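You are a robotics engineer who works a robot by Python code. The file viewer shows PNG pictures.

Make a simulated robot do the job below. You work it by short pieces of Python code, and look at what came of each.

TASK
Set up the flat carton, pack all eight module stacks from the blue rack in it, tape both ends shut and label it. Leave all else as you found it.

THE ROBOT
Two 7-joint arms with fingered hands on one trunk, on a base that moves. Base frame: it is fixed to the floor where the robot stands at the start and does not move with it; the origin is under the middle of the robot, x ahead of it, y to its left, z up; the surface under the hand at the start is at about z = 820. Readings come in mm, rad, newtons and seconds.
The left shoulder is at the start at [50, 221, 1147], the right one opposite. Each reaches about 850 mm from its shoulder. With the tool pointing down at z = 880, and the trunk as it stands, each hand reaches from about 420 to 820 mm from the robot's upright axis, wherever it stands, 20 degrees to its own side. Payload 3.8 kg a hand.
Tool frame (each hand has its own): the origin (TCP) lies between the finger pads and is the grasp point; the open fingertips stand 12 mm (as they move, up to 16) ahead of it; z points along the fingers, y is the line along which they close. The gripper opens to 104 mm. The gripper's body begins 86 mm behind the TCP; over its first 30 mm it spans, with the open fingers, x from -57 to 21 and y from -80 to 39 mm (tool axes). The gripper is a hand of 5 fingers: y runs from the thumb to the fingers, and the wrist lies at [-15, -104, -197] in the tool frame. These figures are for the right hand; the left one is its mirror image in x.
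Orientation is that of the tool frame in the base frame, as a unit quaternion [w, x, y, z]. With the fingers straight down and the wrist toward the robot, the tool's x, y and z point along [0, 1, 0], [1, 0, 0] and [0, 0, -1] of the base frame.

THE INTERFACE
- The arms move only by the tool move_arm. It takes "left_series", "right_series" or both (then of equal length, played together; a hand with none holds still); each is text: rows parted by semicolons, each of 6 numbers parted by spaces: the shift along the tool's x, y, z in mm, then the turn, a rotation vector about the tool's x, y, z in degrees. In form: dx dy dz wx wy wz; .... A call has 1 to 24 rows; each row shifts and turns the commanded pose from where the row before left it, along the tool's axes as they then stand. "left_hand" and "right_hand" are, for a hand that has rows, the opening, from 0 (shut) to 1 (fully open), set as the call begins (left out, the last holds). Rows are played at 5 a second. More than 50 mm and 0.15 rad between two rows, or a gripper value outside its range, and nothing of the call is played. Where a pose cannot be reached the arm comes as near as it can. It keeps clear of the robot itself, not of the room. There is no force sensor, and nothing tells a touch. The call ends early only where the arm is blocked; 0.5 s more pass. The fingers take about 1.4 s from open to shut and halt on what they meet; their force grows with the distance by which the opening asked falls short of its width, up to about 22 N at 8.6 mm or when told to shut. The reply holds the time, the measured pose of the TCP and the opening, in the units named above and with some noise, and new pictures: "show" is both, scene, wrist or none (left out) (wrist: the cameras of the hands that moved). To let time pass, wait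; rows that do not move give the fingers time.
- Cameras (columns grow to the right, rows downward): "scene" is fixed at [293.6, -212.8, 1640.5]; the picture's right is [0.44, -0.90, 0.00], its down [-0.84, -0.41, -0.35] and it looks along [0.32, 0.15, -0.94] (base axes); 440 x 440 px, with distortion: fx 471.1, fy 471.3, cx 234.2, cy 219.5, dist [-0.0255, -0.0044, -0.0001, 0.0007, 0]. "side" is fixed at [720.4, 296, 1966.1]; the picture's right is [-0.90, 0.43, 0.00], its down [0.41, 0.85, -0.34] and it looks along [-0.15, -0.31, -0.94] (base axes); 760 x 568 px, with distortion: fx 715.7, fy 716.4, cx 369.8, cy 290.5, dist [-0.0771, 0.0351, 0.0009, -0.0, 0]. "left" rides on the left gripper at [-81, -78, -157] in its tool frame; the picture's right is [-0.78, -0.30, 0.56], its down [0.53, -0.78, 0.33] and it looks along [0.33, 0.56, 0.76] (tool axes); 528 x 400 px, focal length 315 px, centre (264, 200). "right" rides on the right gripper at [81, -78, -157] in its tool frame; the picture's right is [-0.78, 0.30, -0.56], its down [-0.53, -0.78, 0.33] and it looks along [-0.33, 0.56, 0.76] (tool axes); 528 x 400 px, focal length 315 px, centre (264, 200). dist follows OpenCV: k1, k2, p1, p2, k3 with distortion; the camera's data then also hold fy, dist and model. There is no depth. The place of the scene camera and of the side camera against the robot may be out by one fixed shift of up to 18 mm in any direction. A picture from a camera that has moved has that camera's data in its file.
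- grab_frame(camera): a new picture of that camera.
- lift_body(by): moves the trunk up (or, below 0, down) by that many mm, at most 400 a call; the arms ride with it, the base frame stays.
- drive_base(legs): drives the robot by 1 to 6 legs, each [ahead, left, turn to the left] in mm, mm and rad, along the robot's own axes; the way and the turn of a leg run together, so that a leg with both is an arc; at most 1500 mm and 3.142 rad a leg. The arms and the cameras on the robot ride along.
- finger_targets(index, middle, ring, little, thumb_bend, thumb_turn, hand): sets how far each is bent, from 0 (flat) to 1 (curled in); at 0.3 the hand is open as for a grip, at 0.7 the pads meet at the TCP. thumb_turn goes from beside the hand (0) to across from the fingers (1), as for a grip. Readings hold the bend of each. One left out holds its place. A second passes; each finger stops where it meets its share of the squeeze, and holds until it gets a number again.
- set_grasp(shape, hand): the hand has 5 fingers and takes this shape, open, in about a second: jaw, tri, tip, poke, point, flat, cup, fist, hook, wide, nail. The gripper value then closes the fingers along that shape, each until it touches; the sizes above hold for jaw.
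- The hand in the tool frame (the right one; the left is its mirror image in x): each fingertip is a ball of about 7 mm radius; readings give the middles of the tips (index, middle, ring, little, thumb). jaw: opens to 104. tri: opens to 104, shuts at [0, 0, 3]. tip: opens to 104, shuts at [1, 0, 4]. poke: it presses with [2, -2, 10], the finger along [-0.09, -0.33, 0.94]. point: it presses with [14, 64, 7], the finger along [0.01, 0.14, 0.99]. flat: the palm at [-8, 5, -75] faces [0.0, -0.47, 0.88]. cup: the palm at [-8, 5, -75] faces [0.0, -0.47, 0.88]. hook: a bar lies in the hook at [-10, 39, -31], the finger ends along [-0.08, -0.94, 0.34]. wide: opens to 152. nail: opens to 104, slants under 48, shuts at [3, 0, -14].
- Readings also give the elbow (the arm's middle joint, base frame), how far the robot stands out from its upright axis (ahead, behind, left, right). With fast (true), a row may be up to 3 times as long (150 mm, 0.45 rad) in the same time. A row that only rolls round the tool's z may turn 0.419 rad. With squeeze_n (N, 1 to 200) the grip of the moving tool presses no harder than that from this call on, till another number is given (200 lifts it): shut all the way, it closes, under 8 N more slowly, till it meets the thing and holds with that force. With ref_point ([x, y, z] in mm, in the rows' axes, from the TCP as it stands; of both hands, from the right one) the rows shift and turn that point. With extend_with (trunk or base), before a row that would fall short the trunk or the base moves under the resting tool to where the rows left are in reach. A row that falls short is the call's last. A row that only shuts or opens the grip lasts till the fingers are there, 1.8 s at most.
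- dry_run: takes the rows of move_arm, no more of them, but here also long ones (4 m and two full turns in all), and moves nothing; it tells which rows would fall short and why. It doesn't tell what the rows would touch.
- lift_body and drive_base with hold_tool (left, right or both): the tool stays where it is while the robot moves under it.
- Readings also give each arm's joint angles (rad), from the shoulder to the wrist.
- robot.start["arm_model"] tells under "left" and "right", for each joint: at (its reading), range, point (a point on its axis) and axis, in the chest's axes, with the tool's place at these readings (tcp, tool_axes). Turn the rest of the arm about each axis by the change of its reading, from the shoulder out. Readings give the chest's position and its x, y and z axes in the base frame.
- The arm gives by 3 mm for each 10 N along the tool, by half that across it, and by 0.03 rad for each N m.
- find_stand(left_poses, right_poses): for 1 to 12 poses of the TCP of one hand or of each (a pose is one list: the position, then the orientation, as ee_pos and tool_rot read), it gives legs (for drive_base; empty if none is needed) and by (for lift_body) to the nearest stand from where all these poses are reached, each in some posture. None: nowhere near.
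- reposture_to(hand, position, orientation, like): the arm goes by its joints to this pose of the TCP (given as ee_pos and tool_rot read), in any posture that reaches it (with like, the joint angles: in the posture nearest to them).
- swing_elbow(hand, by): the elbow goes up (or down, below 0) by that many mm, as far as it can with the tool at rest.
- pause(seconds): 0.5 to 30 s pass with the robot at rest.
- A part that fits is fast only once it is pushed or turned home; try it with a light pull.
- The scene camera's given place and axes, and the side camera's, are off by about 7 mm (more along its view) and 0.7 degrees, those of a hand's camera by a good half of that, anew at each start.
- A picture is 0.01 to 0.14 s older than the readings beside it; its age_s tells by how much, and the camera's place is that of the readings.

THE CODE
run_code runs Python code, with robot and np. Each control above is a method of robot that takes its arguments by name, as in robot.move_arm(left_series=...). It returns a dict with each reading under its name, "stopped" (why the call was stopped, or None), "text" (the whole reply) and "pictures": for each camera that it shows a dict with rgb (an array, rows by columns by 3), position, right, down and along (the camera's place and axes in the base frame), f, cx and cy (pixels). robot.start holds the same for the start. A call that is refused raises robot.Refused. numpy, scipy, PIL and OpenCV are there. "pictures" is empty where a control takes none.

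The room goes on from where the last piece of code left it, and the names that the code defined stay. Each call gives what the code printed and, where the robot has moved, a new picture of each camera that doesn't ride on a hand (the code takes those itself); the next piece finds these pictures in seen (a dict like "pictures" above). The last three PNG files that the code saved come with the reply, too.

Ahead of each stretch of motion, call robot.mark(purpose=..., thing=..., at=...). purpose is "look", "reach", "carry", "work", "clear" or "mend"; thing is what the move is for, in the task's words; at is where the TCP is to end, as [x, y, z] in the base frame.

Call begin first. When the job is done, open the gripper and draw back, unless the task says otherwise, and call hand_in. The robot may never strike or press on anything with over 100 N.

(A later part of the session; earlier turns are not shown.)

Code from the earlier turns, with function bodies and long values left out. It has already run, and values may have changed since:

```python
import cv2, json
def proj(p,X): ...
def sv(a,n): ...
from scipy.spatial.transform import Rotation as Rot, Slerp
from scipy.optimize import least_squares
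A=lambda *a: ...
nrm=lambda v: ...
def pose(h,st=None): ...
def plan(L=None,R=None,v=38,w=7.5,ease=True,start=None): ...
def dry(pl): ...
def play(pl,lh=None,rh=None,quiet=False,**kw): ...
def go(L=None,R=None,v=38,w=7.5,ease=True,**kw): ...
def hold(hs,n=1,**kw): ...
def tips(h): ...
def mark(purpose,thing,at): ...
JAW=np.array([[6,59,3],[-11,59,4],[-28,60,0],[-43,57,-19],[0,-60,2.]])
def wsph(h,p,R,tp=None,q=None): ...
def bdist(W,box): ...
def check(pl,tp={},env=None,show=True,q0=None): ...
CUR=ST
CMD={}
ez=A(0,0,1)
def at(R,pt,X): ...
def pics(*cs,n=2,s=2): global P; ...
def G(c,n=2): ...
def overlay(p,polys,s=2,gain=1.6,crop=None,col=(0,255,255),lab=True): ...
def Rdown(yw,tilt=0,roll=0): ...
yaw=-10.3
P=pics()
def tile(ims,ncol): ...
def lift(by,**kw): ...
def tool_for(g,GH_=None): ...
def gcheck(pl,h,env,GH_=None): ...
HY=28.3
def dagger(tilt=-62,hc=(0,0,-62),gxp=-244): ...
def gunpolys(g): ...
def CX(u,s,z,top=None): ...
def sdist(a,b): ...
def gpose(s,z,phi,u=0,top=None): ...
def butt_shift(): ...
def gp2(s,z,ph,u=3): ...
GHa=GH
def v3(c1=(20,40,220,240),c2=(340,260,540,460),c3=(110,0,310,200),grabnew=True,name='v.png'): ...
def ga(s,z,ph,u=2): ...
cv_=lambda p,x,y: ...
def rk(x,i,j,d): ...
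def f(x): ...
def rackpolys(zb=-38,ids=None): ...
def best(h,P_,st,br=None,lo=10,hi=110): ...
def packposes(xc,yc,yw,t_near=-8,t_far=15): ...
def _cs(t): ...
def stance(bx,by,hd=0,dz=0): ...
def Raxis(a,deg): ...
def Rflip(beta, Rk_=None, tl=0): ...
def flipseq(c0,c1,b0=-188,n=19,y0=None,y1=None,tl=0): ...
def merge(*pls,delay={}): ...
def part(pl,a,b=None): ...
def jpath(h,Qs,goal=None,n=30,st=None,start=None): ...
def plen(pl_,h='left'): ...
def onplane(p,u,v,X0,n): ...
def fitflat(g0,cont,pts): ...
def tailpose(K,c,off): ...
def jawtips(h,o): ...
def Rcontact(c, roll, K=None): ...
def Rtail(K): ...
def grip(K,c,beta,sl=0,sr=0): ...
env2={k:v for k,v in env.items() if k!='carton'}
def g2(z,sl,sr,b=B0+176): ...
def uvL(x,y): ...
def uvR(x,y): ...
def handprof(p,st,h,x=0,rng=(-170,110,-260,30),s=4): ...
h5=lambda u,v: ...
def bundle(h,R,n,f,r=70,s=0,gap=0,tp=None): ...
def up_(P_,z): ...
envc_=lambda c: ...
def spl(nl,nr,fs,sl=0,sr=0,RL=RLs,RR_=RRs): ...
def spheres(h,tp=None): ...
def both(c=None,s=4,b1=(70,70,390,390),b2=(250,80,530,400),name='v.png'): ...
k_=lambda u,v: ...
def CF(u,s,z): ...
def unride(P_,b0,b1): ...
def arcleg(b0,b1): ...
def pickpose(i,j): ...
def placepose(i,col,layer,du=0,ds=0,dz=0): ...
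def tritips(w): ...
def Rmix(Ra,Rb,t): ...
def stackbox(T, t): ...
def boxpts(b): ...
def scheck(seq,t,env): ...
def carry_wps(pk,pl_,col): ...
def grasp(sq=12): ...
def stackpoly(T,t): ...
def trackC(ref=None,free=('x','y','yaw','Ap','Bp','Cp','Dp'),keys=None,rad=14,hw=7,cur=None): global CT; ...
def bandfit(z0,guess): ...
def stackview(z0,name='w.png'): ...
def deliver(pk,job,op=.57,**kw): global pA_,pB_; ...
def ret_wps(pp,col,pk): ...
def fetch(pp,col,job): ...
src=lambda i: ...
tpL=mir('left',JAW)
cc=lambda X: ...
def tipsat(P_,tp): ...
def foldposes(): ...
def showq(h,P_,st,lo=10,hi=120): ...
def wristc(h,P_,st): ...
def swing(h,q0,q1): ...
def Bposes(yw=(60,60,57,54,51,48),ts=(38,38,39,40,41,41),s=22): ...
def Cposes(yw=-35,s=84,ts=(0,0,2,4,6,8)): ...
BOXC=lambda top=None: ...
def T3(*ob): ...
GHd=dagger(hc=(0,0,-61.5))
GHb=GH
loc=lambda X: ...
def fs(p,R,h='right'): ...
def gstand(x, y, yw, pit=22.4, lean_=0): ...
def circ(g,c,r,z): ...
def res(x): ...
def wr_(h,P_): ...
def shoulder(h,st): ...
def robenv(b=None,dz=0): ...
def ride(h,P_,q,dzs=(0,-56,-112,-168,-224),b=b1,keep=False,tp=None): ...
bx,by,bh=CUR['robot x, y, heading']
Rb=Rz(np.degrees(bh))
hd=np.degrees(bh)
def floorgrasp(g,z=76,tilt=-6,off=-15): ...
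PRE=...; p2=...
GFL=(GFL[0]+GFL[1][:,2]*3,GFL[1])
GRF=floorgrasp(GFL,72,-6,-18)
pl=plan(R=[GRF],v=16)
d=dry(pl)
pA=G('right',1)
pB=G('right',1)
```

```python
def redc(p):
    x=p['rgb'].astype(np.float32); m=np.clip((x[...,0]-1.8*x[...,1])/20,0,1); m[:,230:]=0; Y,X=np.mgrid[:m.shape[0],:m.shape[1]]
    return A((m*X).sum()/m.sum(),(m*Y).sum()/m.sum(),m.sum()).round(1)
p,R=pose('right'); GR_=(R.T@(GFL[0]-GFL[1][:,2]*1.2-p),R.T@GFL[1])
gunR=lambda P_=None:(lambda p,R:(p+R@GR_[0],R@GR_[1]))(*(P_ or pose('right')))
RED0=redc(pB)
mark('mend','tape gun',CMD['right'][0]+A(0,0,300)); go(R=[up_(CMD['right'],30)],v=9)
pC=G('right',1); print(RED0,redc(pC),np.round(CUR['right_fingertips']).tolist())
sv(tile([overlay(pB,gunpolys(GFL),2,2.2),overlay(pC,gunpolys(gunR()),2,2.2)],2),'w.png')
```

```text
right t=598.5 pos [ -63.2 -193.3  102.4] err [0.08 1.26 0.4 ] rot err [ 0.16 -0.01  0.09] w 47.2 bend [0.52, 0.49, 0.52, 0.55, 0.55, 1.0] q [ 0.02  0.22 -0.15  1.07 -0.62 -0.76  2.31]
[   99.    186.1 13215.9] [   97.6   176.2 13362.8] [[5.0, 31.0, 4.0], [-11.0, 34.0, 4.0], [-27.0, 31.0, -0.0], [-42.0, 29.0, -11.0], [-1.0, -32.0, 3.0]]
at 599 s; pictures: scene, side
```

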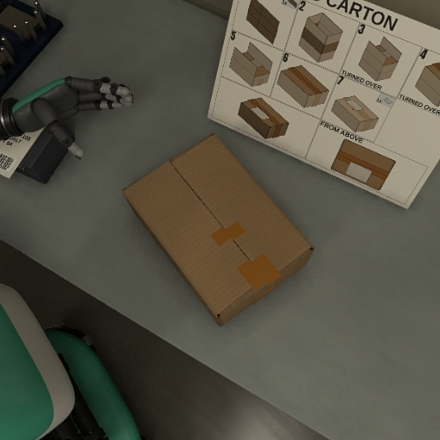

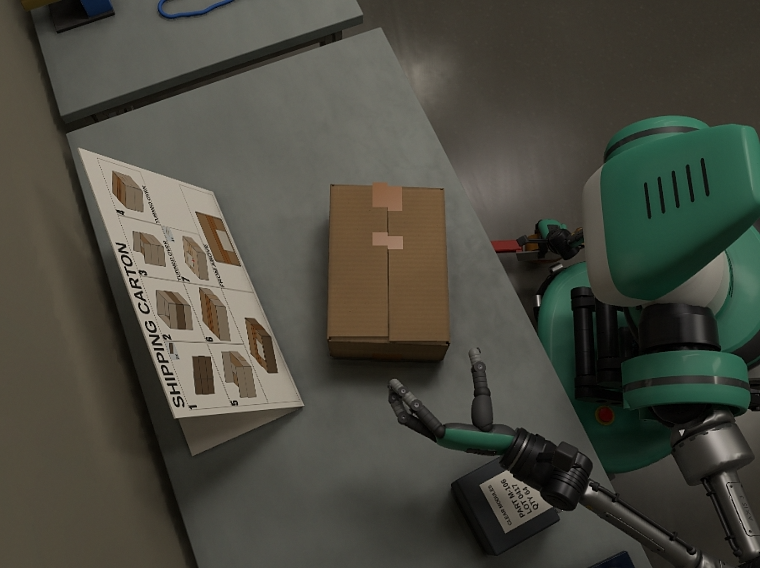

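View /workdir/runs/start0/w.png

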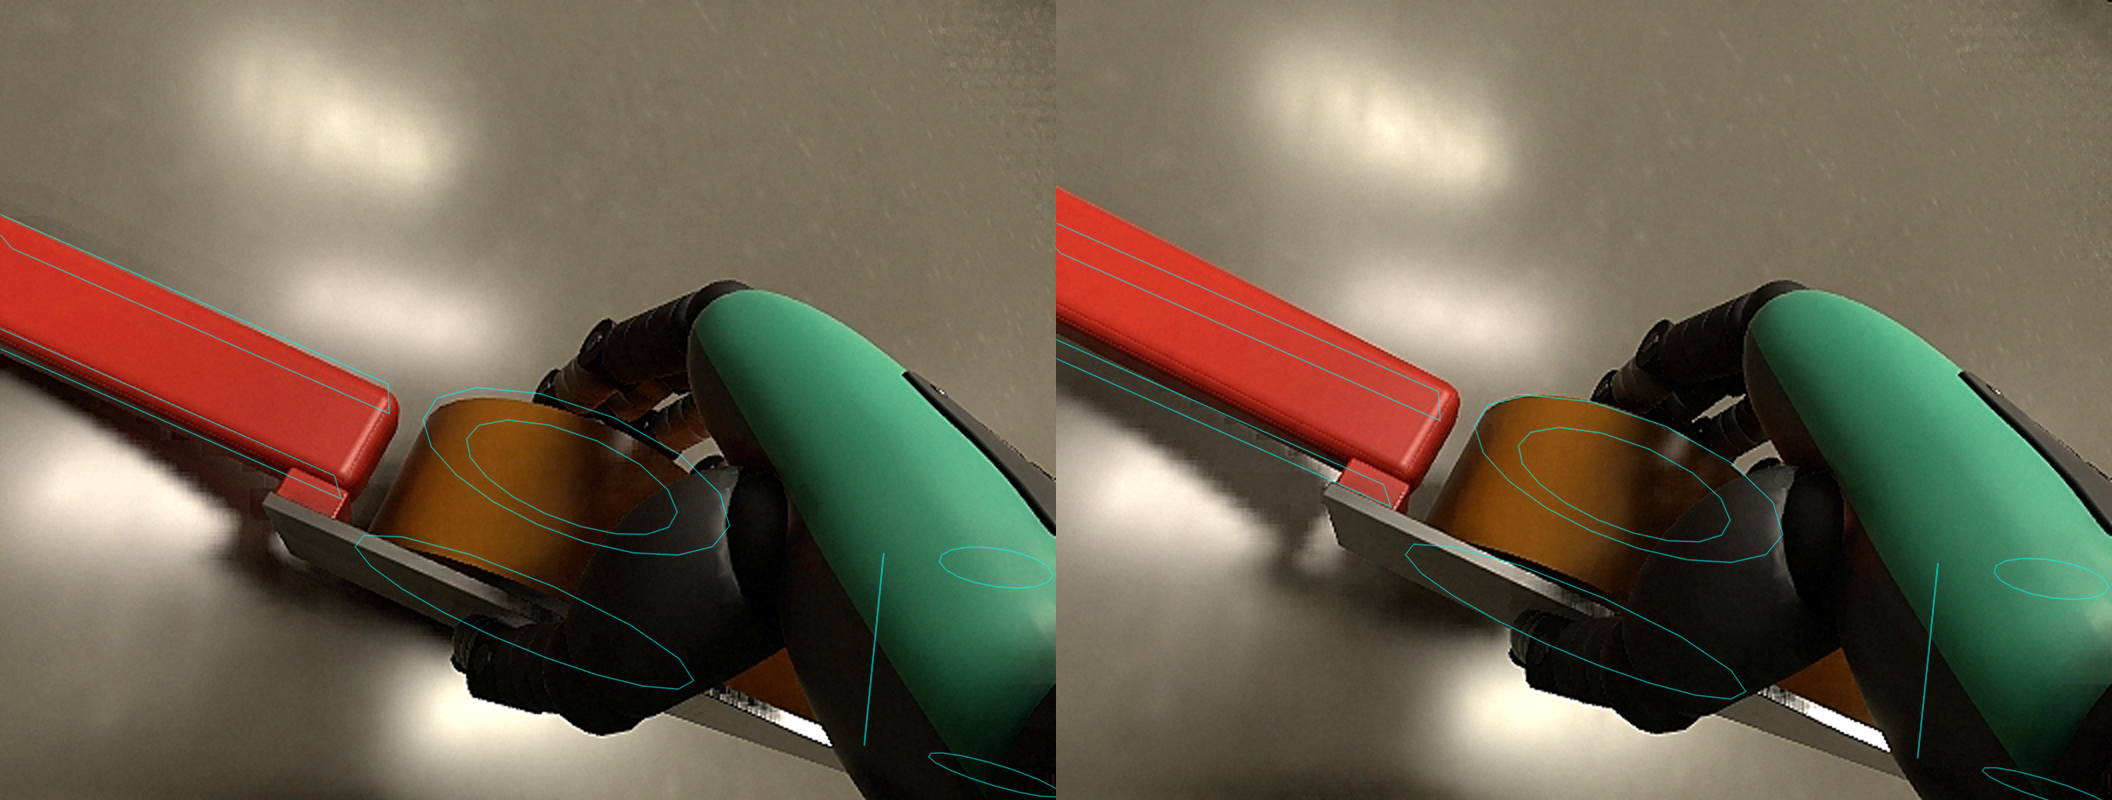

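```python
out=nrm(GFL[1][:,2]*A(1,1,0)); RED1=redc(pC)
r0=CMD['right']; go(R=[(r0[0]+ez*50+out*10,r0[1])],v=14)
pD=G('right',1); a=redc(pD); print(RED1,a,np.round(CUR['right_fingertips']).tolist())
if np.abs(a[:2]-RED1[:2]).max()<4:
    r0=CMD['right']; pl=plan(R=[(r0[0]+ez*190+out*30+Rb@A(25,0,0),r0[1])],v=26); d=dry(pl); print(d)
    if 'every' in d: play(pl); pD=G('right',1); print(redc(pD),np.round(CUR['right_fingertips']).tolist())
sv(tile([overlay(pC,gunpolys(GFL),2,2.2),overlay(pD,gunpolys(gunR()),2,2.2)],2),'w.png')
```

```text
right t=602.2 pos [ -67.9 -203.9  151.6] err [ 0.3  -0.63 -0.4 ] rot err [ 0.16 -0.01  0.09] w 46.6 bend [0.52, 0.48, 0.52, 0.54, 0.55, 1.0] q [-0.15  0.29 -0.12  1.38 -0.49 -0.87  2.21]
[   97.6   176.2 13362.8] [   97.6   180.6 13172.4] [[6.0, 32.0, 4.0], [-11.0, 34.0, 4.0], [-27.0, 31.0, -0.0], [-42.0, 30.0, -12.0], [-0.0, -33.0, 4.0]]
at 602 s; pictures: scene, side
```

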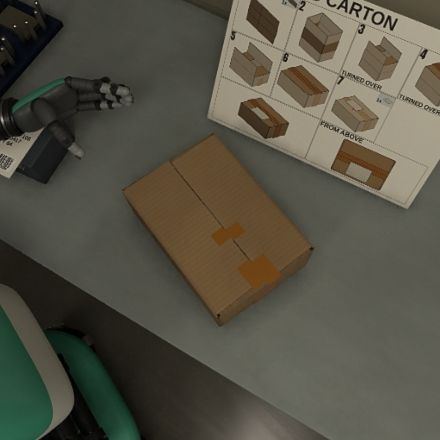

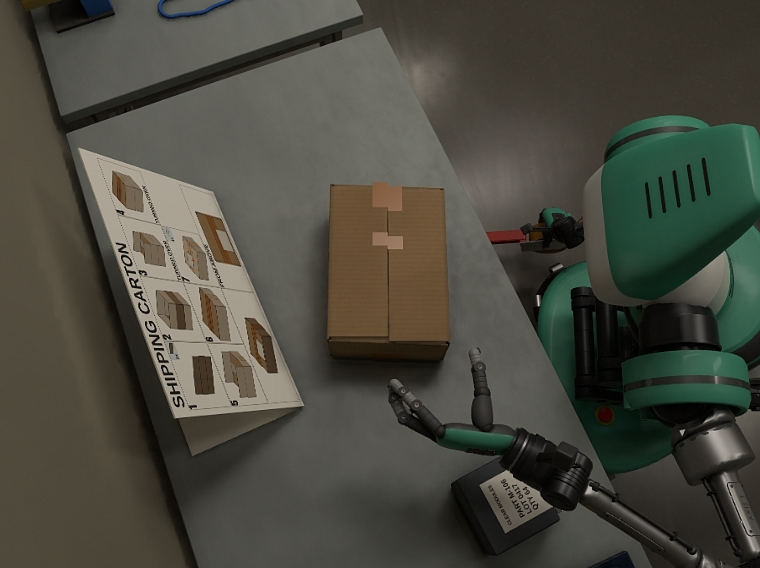

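View /workdir/runs/start0/w.png

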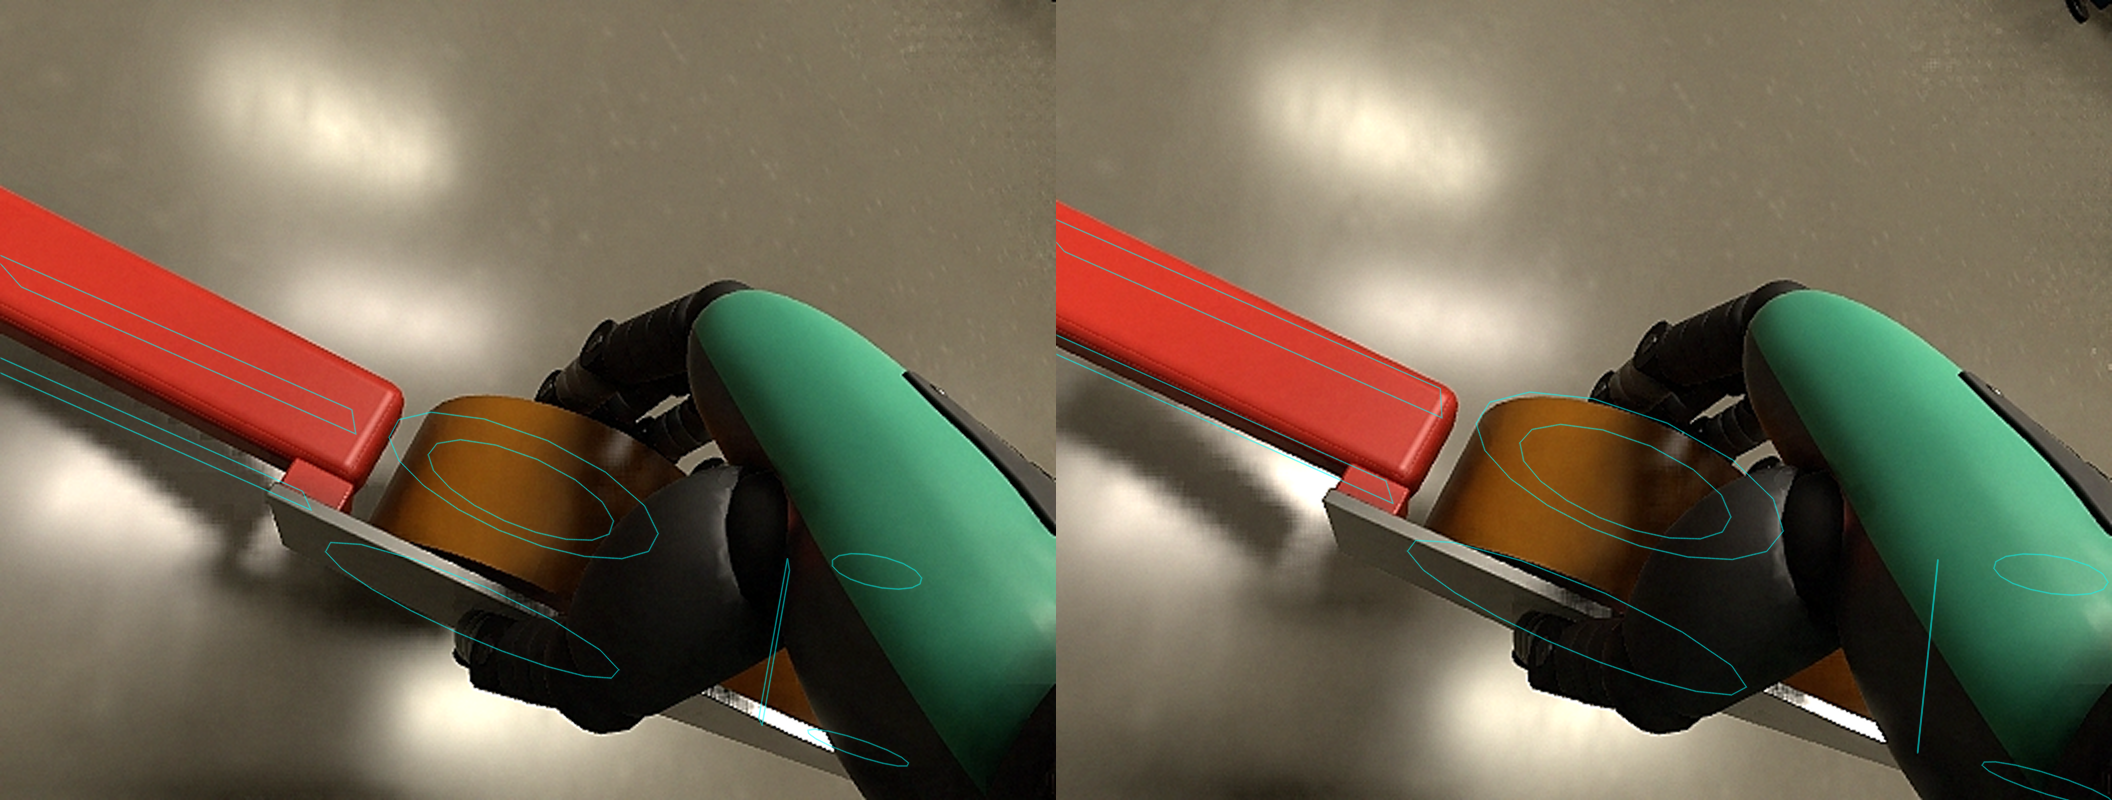

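```python
r0=CMD['right']; pl=plan(R=[(r0[0]+ez*130+out*25,r0[1])],v=26); d=dry(pl); print(d); assert 'every' in d
play(pl); r=lift(224); print(CUR['left_elbow'],CUR['right_elbow'],CUR['trunk travel left (down, up)'])
pE=G('right',1); print(redc(pE),np.round(CUR['right_fingertips']).tolist())
for nm,g in (('GHa',GHa),('GHb',GHb),('GHd',GHd)): print(nm,[(g[0]+g[1]@A(x,HY,-2)).round(1) for x in (-168,-244,-297)],g[1].round(2).tolist())
sv(overlay(pE,gunpolys(gunR()),2,2.2),'w.png')
```

```text
every row is in reach
right t=606.2 pos [ -79.9 -225.2  284. ] err [ 0.59 -0.16  2.  ] rot err [ 0.16 -0.01  0.09] w 46.4 bend [0.52, 0.49, 0.53, 0.55, 0.55, 1.0] q [-0.52  0.43  0.05  1.98 -0.29 -1.1   2.08]
None ['trunk travel left (down, up): [-224.0, 232.0]', 'robot x, y, heading: [-52.2, 214.5, -0.503]', 'stands out: [624.0, 376.0, 579.0, 470.0]', 'chest position: [-42.9, 210.3, 1152.2]', 'chest axes: [[0.8666, -0.4784, -0.1421], [0.4833, 0.8755, 0.0001], [0.1243, -0.0688, 0.9899]]']
csync left [  0.07   0.1  224.08] 0.0
csync right [  0.24   0.1  224.58] 0.02
left t=609.6 pos [ 545.4  146.3 1241.3] err [ 1.85 -2.03 -2.22] rot err [ 0.04  0.26 -0.27] w 97.3 bend [0.3, 0.3, 0.3, 0.3, 0.35, 0.97] q [ 0.87  1.46 -0.44  2.08  1.33 -0.31  1.85]
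right t=609.6 pos [ -79.8 -225.4  504.8] err [ 0.45 -0.46 -1.78] rot err [-0.16  0.08 -0.38] w 46.5 bend [0.52, 0.49, 0.53, 0.55, 0.55, 1.0] q [-0.4  -0.14  0.39  1.66 -0.52 -0.96  1.46]
[280.3, 615.2, 1128.4] [-215.5, 87.0, 883.3] [-224.0, 232.0]
[   98.    175.7 13363. ] [[6.0, 31.0, 3.0], [-12.0, 34.0, 4.0], [-27.0, 30.0, 1.0], [-42.0, 31.0, -12.0], [0.0, -33.0, 3.0]]
GHa [array([ 77.7,  -5.8, -67.3]), array([  1.8,  -7.2, -64. ]), array([-51.2,  -8.2, -61.7])] [[1.0, 0.05, -0.01], [0.02, -0.49, -0.87], [-0.04, 0.87, -0.49]]
GHb [array([ 75.1,  -7.4, -62.3]), array([ -0.9,  -6.8, -62.8]), array([-53.9,  -6.4, -63.2])] [[1.0, -0.01, -0.0], [-0.01, -0.38, -0.92], [0.01, 0.92, -0.38]]
GHd [array([ 76. ,   0. , -61.5]), array([ -0. ,   0. , -61.5]), array([-53. ,  -0. , -61.5])] [[1.0, 0.0, 0.0], [0.0, -0.47, -0.88], [-0.0, 0.88, -0.47]]
at 611 s; pictures: scene, side, w.png
```

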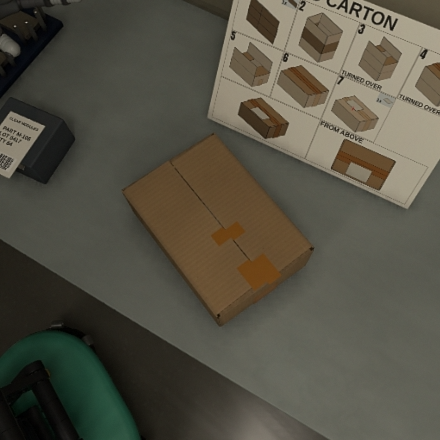

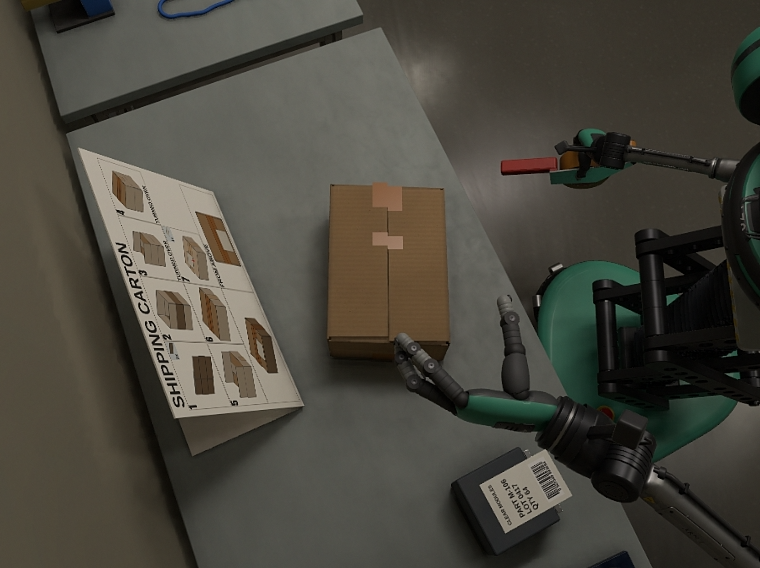

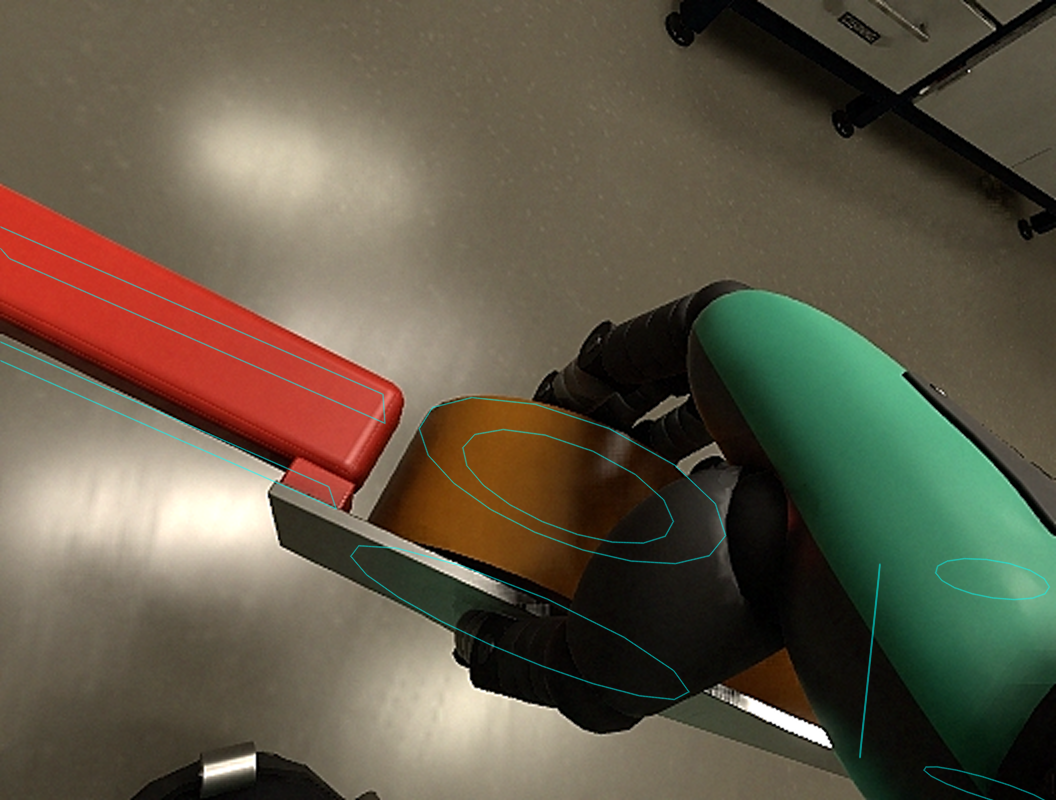

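```python
KG=[tool_for(gpose(*a),GHa) for a in ((-167,-40,100),(-134,-46,107),(-120,5,95),(20,4,86),(120,4,70),(156,-5,41),(128,-20,38),(145,-58,60))]
for st,nm in ((CUR,'now'),(stance(-55,160,-29,0),'old')):
    print(nm,[round(best('left',p,st,0),2) for p in KG],[round(best('right',at(Rdown(yaw+y,38),JAW[1],CX(-48,s,5)),st,0),2) for y,s in ((30,0),(45,0),(30,-40))])
GHh=dagger(hc=(0,-6,-62))
res=[]
for x in (520,580,640):
  for y in (-140,-70,0):
    for yw in (45,60,75,90,105):
      for tl,rl in ((0,0),(15,0),(0,-15),(15,-15),(0,15)):
        PR_=(A(bx,by,0)+Rb@A(x,y,1065),Rdown(hd+yw,tl,rl)); g=gunR(PR_); PL_=tool_for(g,GHh)
        a,b=best('right',PR_,CUR,0,20,90),best('left',PL_,CUR,0,30,100); c=best('left',(PL_[0]-PL_[1][:,2]*80,PL_[1]),CUR,0,30,100)
        res.append((round(min(a,b,c),2),x,y,yw,tl,rl,round(a,2),round(b,2),round(c,2)))
res.sort(reverse=True)
for r_ in res[:25]: print(r_)
```

```text
now [np.float64(0.22), np.float64(0.26), np.float64(0.4), np.float64(0.71), np.float64(0.65), np.float64(0.8), np.float64(0.8), np.float64(0.73)] [np.float64(0.45), np.float64(0.56), np.float64(0.42)]
old [np.float64(0.39), np.float64(0.44), np.float64(0.53), np.float64(0.59), np.float64(0.57), np.float64(0.79), np.float64(0.78), np.float64(0.69)] [np.float64(0.45), np.float64(0.52), np.float64(0.39)]
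(np.float64(0.85), 640, -70, 75, 15, -15, np.float64(0.89), np.float64(0.92), np.float64(0.85))
(np.float64(0.8), 640, 0, 75, 15, -15, np.float64(0.86), np.float64(0.96), np.float64(0.8))
(np.float64(0.78), 580, -140, 75, 15, 0, np.float64(0.78), np.float64(0.81), np.float64(0.82))
(np.float64(0.77), 580, -70, 60, 0, -15, np.float64(0.87), np.float64(0.83), np.float64(0.77))
(np.float64(0.77), 580, -140, 60, 0, -15, np.float64(0.84), np.float64(0.77), np.float64(0.86))
(np.float64(0.76), 640, -70, 75, 0, -15, np.float64(0.76), np.float64(0.87), np.float64(0.85))
(np.float64(0.74), 640, -70, 60, 15, -15, np.float64(1.0), np.float64(0.74), np.float64(0.75))
(np.float64(0.74), 580, -140, 60, 15, 0, np.float64(0.93), np.float64(0.78), np.float64(0.74))
(np.float64(0.74), 520, -140, 60, 0, 0, np.float64(0.78), np.float64(0.84), np.float64(0.74))
(np.float64(0.73), 640, -140, 75, 15, -15, np.float64(0.88), np.float64(0.73), np.float64(0.89))
(np.float64(0.73), 640, -140, 75, 0, -15, np.float64(0.78), np.float64(0.73), np.float64(0.9))
(np.float64(0.72), 580, -70, 75, 15, 0, np.float64(0.85), np.float64(0.81), np.float64(0.72))
(np.float64(0.72), 580, -140, 75, 0, 0, np.float64(0.72), np.float64(0.84), np.float64(0.78))
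(np.float64(0.72), 580, -140, 60, 0, 0, np.float64(0.86), np.float64(0.75), np.float64(0.72))
(np.float64(0.71), 580, 0, 60, 15, -15, np.float64(0.76), np.float64(0.8), np.float64(0.71))
(np.float64(0.71), 580, -70, 60, 15, -15, np.float64(0.71), np.float64(0.87), np.float64(0.8))
(np.float64(0.71), 580, -140, 60, 15, -15, np.float64(0.71), np.float64(0.81), np.float64(0.87))
(np.float64(0.7), 640, -70, 60, 0, -15, np.float64(0.88), np.float64(0.7), np.float64(0.7))
(np.float64(0.7), 580, -70, 75, 0, 0, np.float64(0.76), np.float64(0.82), np.float64(0.7))
(np.float64(0.69), 580, -70, 60, 15, 0, np.float64(0.91), np.float64(0.77), np.float64(0.69))
(np.float64(0.68), 640, 0, 75, 0, -15, np.float64(0.68), np.float64(0.94), np.float64(0.82))
(np.float64(0.68), 580, -140, 75, 15, -15, np.float64(0.87), np.float64(0.85), np.float64(0.68))
(np.float64(0.68), 520, -70, 60, 0, 0, np.float64(0.79), np.float64(0.75), np.float64(0.68))
(np.float64(0.67), 640, 0, 60, 15, -15, np.float64(0.95), np.float64(0.72), np.float64(0.67))
(np.float64(0.67), 580, 0, 75, 0, 0, np.float64(0.76), np.float64(0.76), np.float64(0.67))
at 611 s; pictures: none, as the robot has not moved
```

```python
seq=plan([tool_for(gpose(20,105,90),GHa),tool_for(gpose(-140,80,95),GHa),KG[0],KG[1],KG[2]],v=60,w=10)
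print(dry(seq))
W_=lambda x,y,z:A(bx,by,0)+Rb@A(x,y,z)
HR=(W_(600,-100,1070),Rdown(hd+74,8,-10)); g=gunR(HR); print(g[0],g[1].round(2),(g[0]+g[1]@A(-297,28,0)).round())
HL=tool_for(g,GHh); HLp=(HL[0]-HL[1][:,2]*80,HL[1]); print(HL[0],HLp[0])
r0=CMD['right']
wps=[(W_(255,-410,660),Rdown(hd-66,-2)),(W_(345,-410,830),Rdown(hd-32,6)),(W_(440,-350,985),Rdown(hd+4,12,-3)),(W_(535,-230,1062),Rdown(hd+42,12,-7)),HR]
pR=plan(R=wps,v=34,w=6.5); envr={**{k:v for k,v in env2.items() if k[0]!='g'},'carton':BOXC(),**robenv()}
o=check(pR,env=envr); gcheck(pR,'right',envr,GR_); print(np.array(o['right'])[::4].round(2)); print(dry(pR))
```

```text
every row is in reach
[ 467.61 -231.81 1161.49] [[ 0.51  0.53  0.67]
 [-0.68 -0.23  0.7 ]
 [ 0.53 -0.82  0.24]] [330. -37. 983.]
[ 360.47 -110.16  958.95] [ 348.14  -67.77 1025.67]
right 28 rows, ik err 12.7 q [ 1.25  0.4  -0.46  1.43  1.25 -1.59 -0.69] {'chest': (-9, 'forearm', 0)}
hand-hand 281 at row 27
gun clearance {}
[[-0.43 -0.14  0.38  1.75 -0.49 -0.98  1.38]
 [-0.5  -0.09  0.38  2.15 -0.32 -1.12  0.94]
 [-0.43  0.05  0.47  2.4  -0.01 -1.25  0.49]
 [-0.23  0.33  0.55  2.47  0.38 -1.47  0.23]
 [ 0.14  0.66  0.45  2.37  0.79 -1.58  0.11]
 [ 0.67  0.77  0.03  2.09  1.06 -1.57 -0.08]
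 [ 1.06  0.57 -0.31  1.73  1.19 -1.58 -0.43]]
every row is in reach
at 613 s; pictures: scene, side
```

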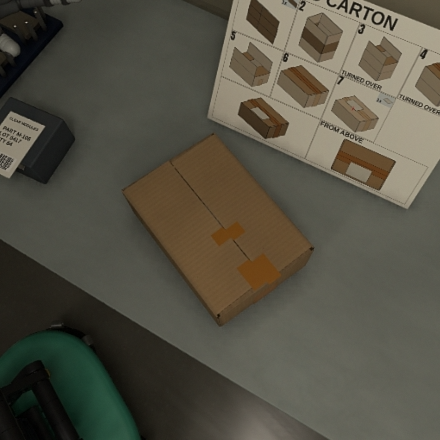

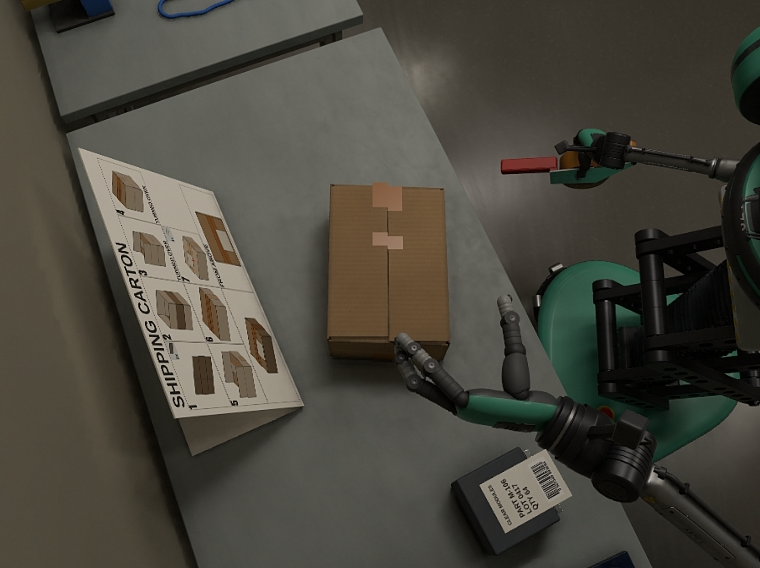

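```python
HR=(W_(620,-100,1095),Rdown(hd+74,10,-4)); g=gunR(HR); HL=tool_for(g,GHh); HLp=(HL[0]-HL[1][:,2]*80,HL[1]); print(HL[0],HLp[0]); showq('right',HR,CUR); showq('left',HL,CUR); showq('left',HLp,CUR)
for P_ in (HL,HLp): W,N=wsph('left',*P_,tpL); print(round(bdist(W,envr['carton']).min()),round(sdist(W,wsph('right',*HR)[0])[0]))
wps=[(W_(285,-430,660),Rdown(hd-68,-2)),(W_(400,-455,830),Rdown(hd-36,6)),(W_(490,-400,990),Rdown(hd+2,12,-2)),(W_(575,-260,1080),Rdown(hd+42,12,-3)),HR]
pR=plan(R=wps,v=32,w=6); o=check(pR,env=envr); gcheck(pR,'right',envr,GR_); print(np.array(o['right'])[::4,3].round(2)); d=dry(pR); print(d); assert 'every' in d
mark('mend','tape gun',HR[0]); r=play(pR)
pics(); print(redc(P['right']),np.round(CUR['right_fingertips']).tolist()); gp=gunpolys(gunR())
sv(tile([overlay(P['scene'],gp,3,1.8,(70,140,370,440)),overlay(P['side'],gp,3,1.8,(300,40,600,340))],2),'v.png'); sv(overlay(P['right'],gp,2,2.),'w.png')
```

```text
[ 371.85 -110.49  992.81] [ 362.25  -75.01 1063.86]
    br0 m0.73 psi 72 [1.73, 0.61, -1.2, 1.18, 1.93, -1.26, -0.76] | br1 m0.73 psi 96 [2.03, 0.64, -1.72, 1.18, -0.8, 1.08, 2.26]
    br0 m0.86 psi 84 [1.54, 0.45, -1.3, 1.47, 1.96, -1.02, -1.32] | br1 m0.88 psi 99 [1.74, 0.48, -1.58, 1.47, -0.91, 0.87, 1.72]
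    br0 m0.88 psi 81 [1.6, 0.54, -1.19, 1.6, 1.97, -1.13, -1.19] | br1 m0.91 psi 84 [1.64, 0.55, -1.24, 1.6, -1.12, 1.09, 1.94]
50 61
121 82
right 32 rows, ik err 0.0 q [ 1.37  0.3  -0.41  1.18  1.27 -1.66 -0.74] {'chest': (-9, 'forearm', 0)}
hand-hand 283 at row 31
gun clearance {'table': (28, 14)}
[1.73 2.03 2.19 2.24 2.23 2.02 1.77 1.44]
every row is in reach
right t=623.6 pos [ 442.  -173.3 1094.5] err [-0.7  -1.41 -0.5 ] rot err [ 0.26  0.08 -0.16] w 44.6 bend [0.52, 0.51, 0.53, 0.55, 0.55, 1.0] q [-0.96  2.54  1.17  1.18  2.57 -1.02 -0.97]
[   95.8   168.7 14615.1] [[5.0, 31.0, 4.0], [-11.0, 32.0, 4.0], [-27.0, 30.0, 1.0], [-42.0, 29.0, -13.0], [-1.0, -32.0, 2.0]]
at 625 s; pictures: scene, side, v.png, w.png
```

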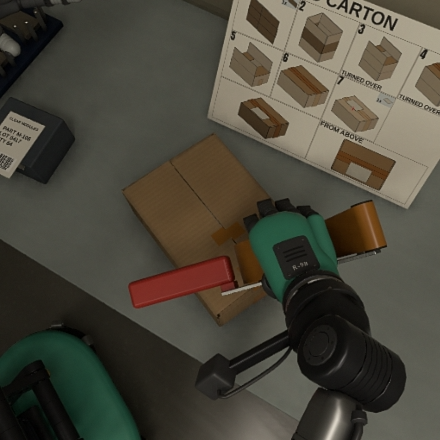

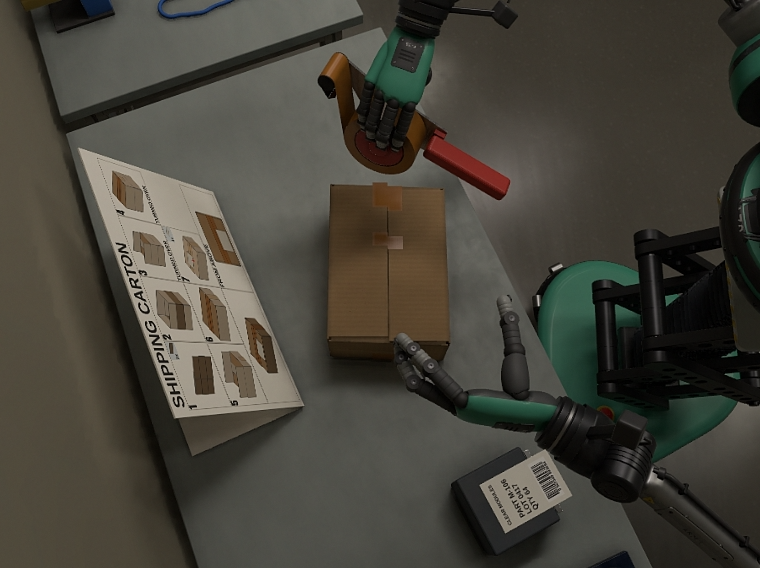

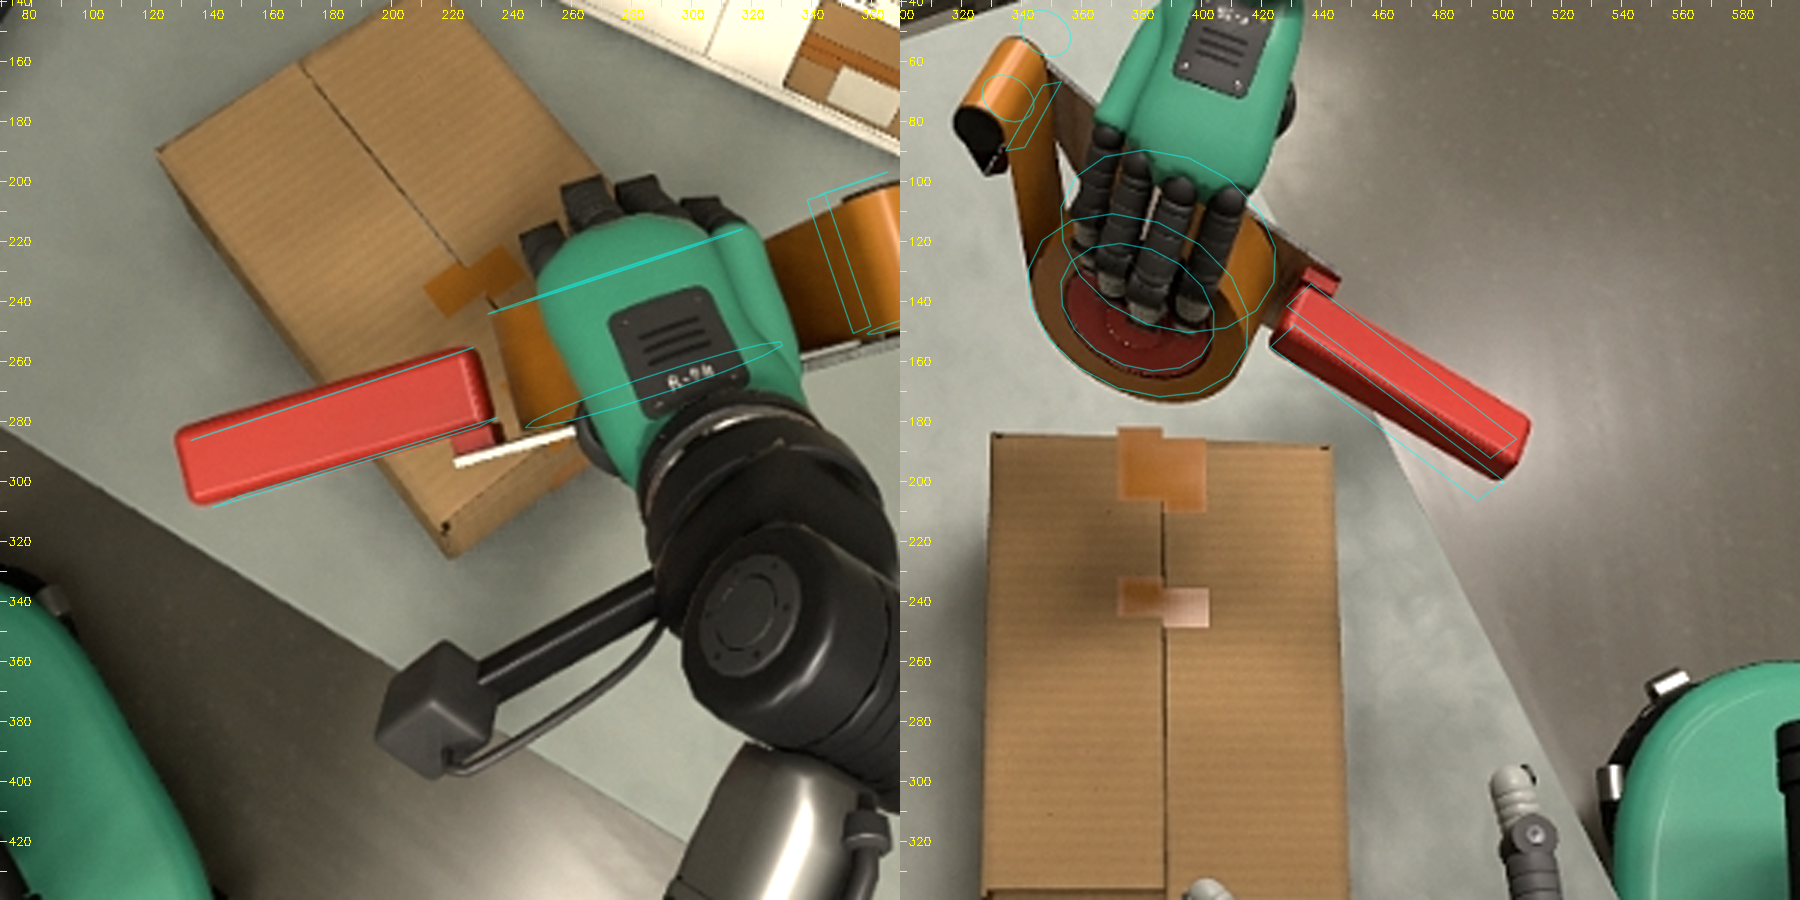

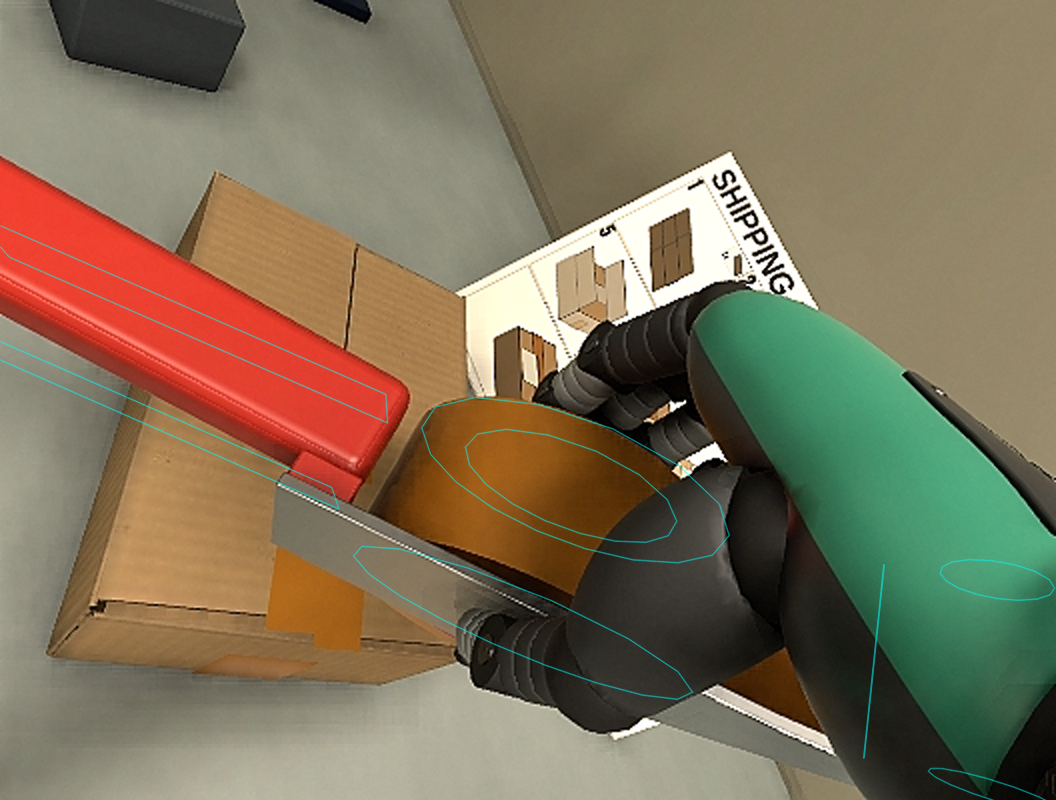

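```python
def red_contour(p,uv,s=3,n=120):
    a=cv2.resize(p['rgb'].astype(np.float32),None,fx=s,fy=s,interpolation=cv2.INTER_CUBIC); a=cv2.GaussianBlur(a,(0,0),1.5)
    m=((a[...,0]>1.9*a[...,1])&(a[...,0]>14)&((a[...,1]-a[...,2])<.15*a[...,0])).astype(np.uint8); m=cv2.morphologyEx(m,cv2.MORPH_CLOSE,np.ones((7,7),np.uint8))
    k,l=cv2.connectedComponents(m); k=l[int(uv[1]*s),int(uv[0]*s)]; assert k>0
    c=max(cv2.findContours((l==k).astype(np.uint8),cv2.RETR_EXTERNAL,cv2.CHAIN_APPROX_NONE)[0],key=len)[:,0]; c=(c[::max(1,len(c)//n)]+.5)/s-.5
    H,W=p['rgb'].shape[:2]; return c[(c[:,0]>2)&(c[:,1]>2)&(c[:,0]<W-3)&(c[:,1]<H-3)]
_sph=np.array([[np.cos(a)*np.cos(b),np.sin(a)*np.cos(b),np.sin(b)] for a in np.arange(10)*np.pi/5 for b in (-1.2,-.6,0,.6,1.2)])
HD_=[-295.,-166.,18.3,38.3,-17.,13.]
def hpts(D=None,r=4):
    D=D or HD_; return np.vstack([A(x,y,z)+_sph*r for x in (D[0]+r,D[1]-r) for y in (D[2]+r,D[3]-r) for z in (D[4]+r,D[5]-r)])
def hull_d(uv,c):
    from scipy.spatial import ConvexHull
    E=ConvexHull(uv).equations; return (c@E[:,:2].T+E[:,2]).max(1)
def fitH(g0,conts,pts=[],dims=False,core=[]):
    def mk(x):
        c=g0[0]+g0[1]@A(-150,40,0); Rr_=Rot.from_rotvec(x[3:6]/100).as_matrix(); return (c+x[:3]+Rr_@(g0[0]-c),Rr_@g0[1])
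    def f(x):
        g=mk(x); H=hpts(list(np.array(HD_)+x[6:]) if dims else None)@g[1].T+g[0]; r=[x*.004]
        for p,c in conts: r.append(hull_d(proj(p,H),c)*np.sqrt(30/len(c))*min(1,700*.9/p['f']*np.linalg.norm(H[0]-p['position'])/900))
        for p,k,u,v in pts: r.append((proj(p,g[0]+g[1]@k)[0]-(u,v))*1.5)
        return np.concatenate(r)
    s=least_squares(f,np.zeros(12 if dims else 6),loss='cauchy',f_scale=.6,diff_step=None); g=mk(s.x)
    print('cost %.1f'%s.cost,'roller',g[0].round(1),'turn',np.degrees(Rot.from_matrix(g0[1].T@g[1]).as_rotvec()).round(1),(np.array(HD_)+s.x[6:]).round(1) if dims else ''); return g
S_,D_,R_=P['scene'],P['side'],P['right']
conts=[(S_,red_contour(S_,(180,283))),(D_,red_contour(D_,(470,165))),(R_,red_contour(R_,(80,160)))]
pts=[(D_,A(0,0,26),325.7,81.3),(D_,A(-106.7,58.3,27),380.3,142.5)][:1]
g0=gunR(); c0=g0[0]+g0[1]@A(-110,40,0); Rr_=Rot.from_rotvec(g0[1][:,2]*np.radians(6)).as_matrix(); g0=(c0+Rr_@(g0[0]-c0),Rr_@g0[1])
g1=fitH(g0,conts,pts); g2=fitH(g1,conts,pts,dims=True)
gp=gunpolys(g1)
sv(tile([overlay(S_,gp,3,1.8,(110,140,410,440)),overlay(D_,gp,3,1.8,(300,30,600,330))],2),'v.png'); sv(overlay(R_,gp,2,2.),'w.png')
```

```text
cost 58.9 roller [ 502.8 -259.3 1154.1] turn [-0.9  2.1  3.7] 
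cost 44.2 roller [ 503.1 -258.8 1147.1] turn [13.7 -0.   0.1] [-292.5 -163.3   10.2   32.5  -22.5   12. ]
at 625 s; pictures: v.png, w.png
```

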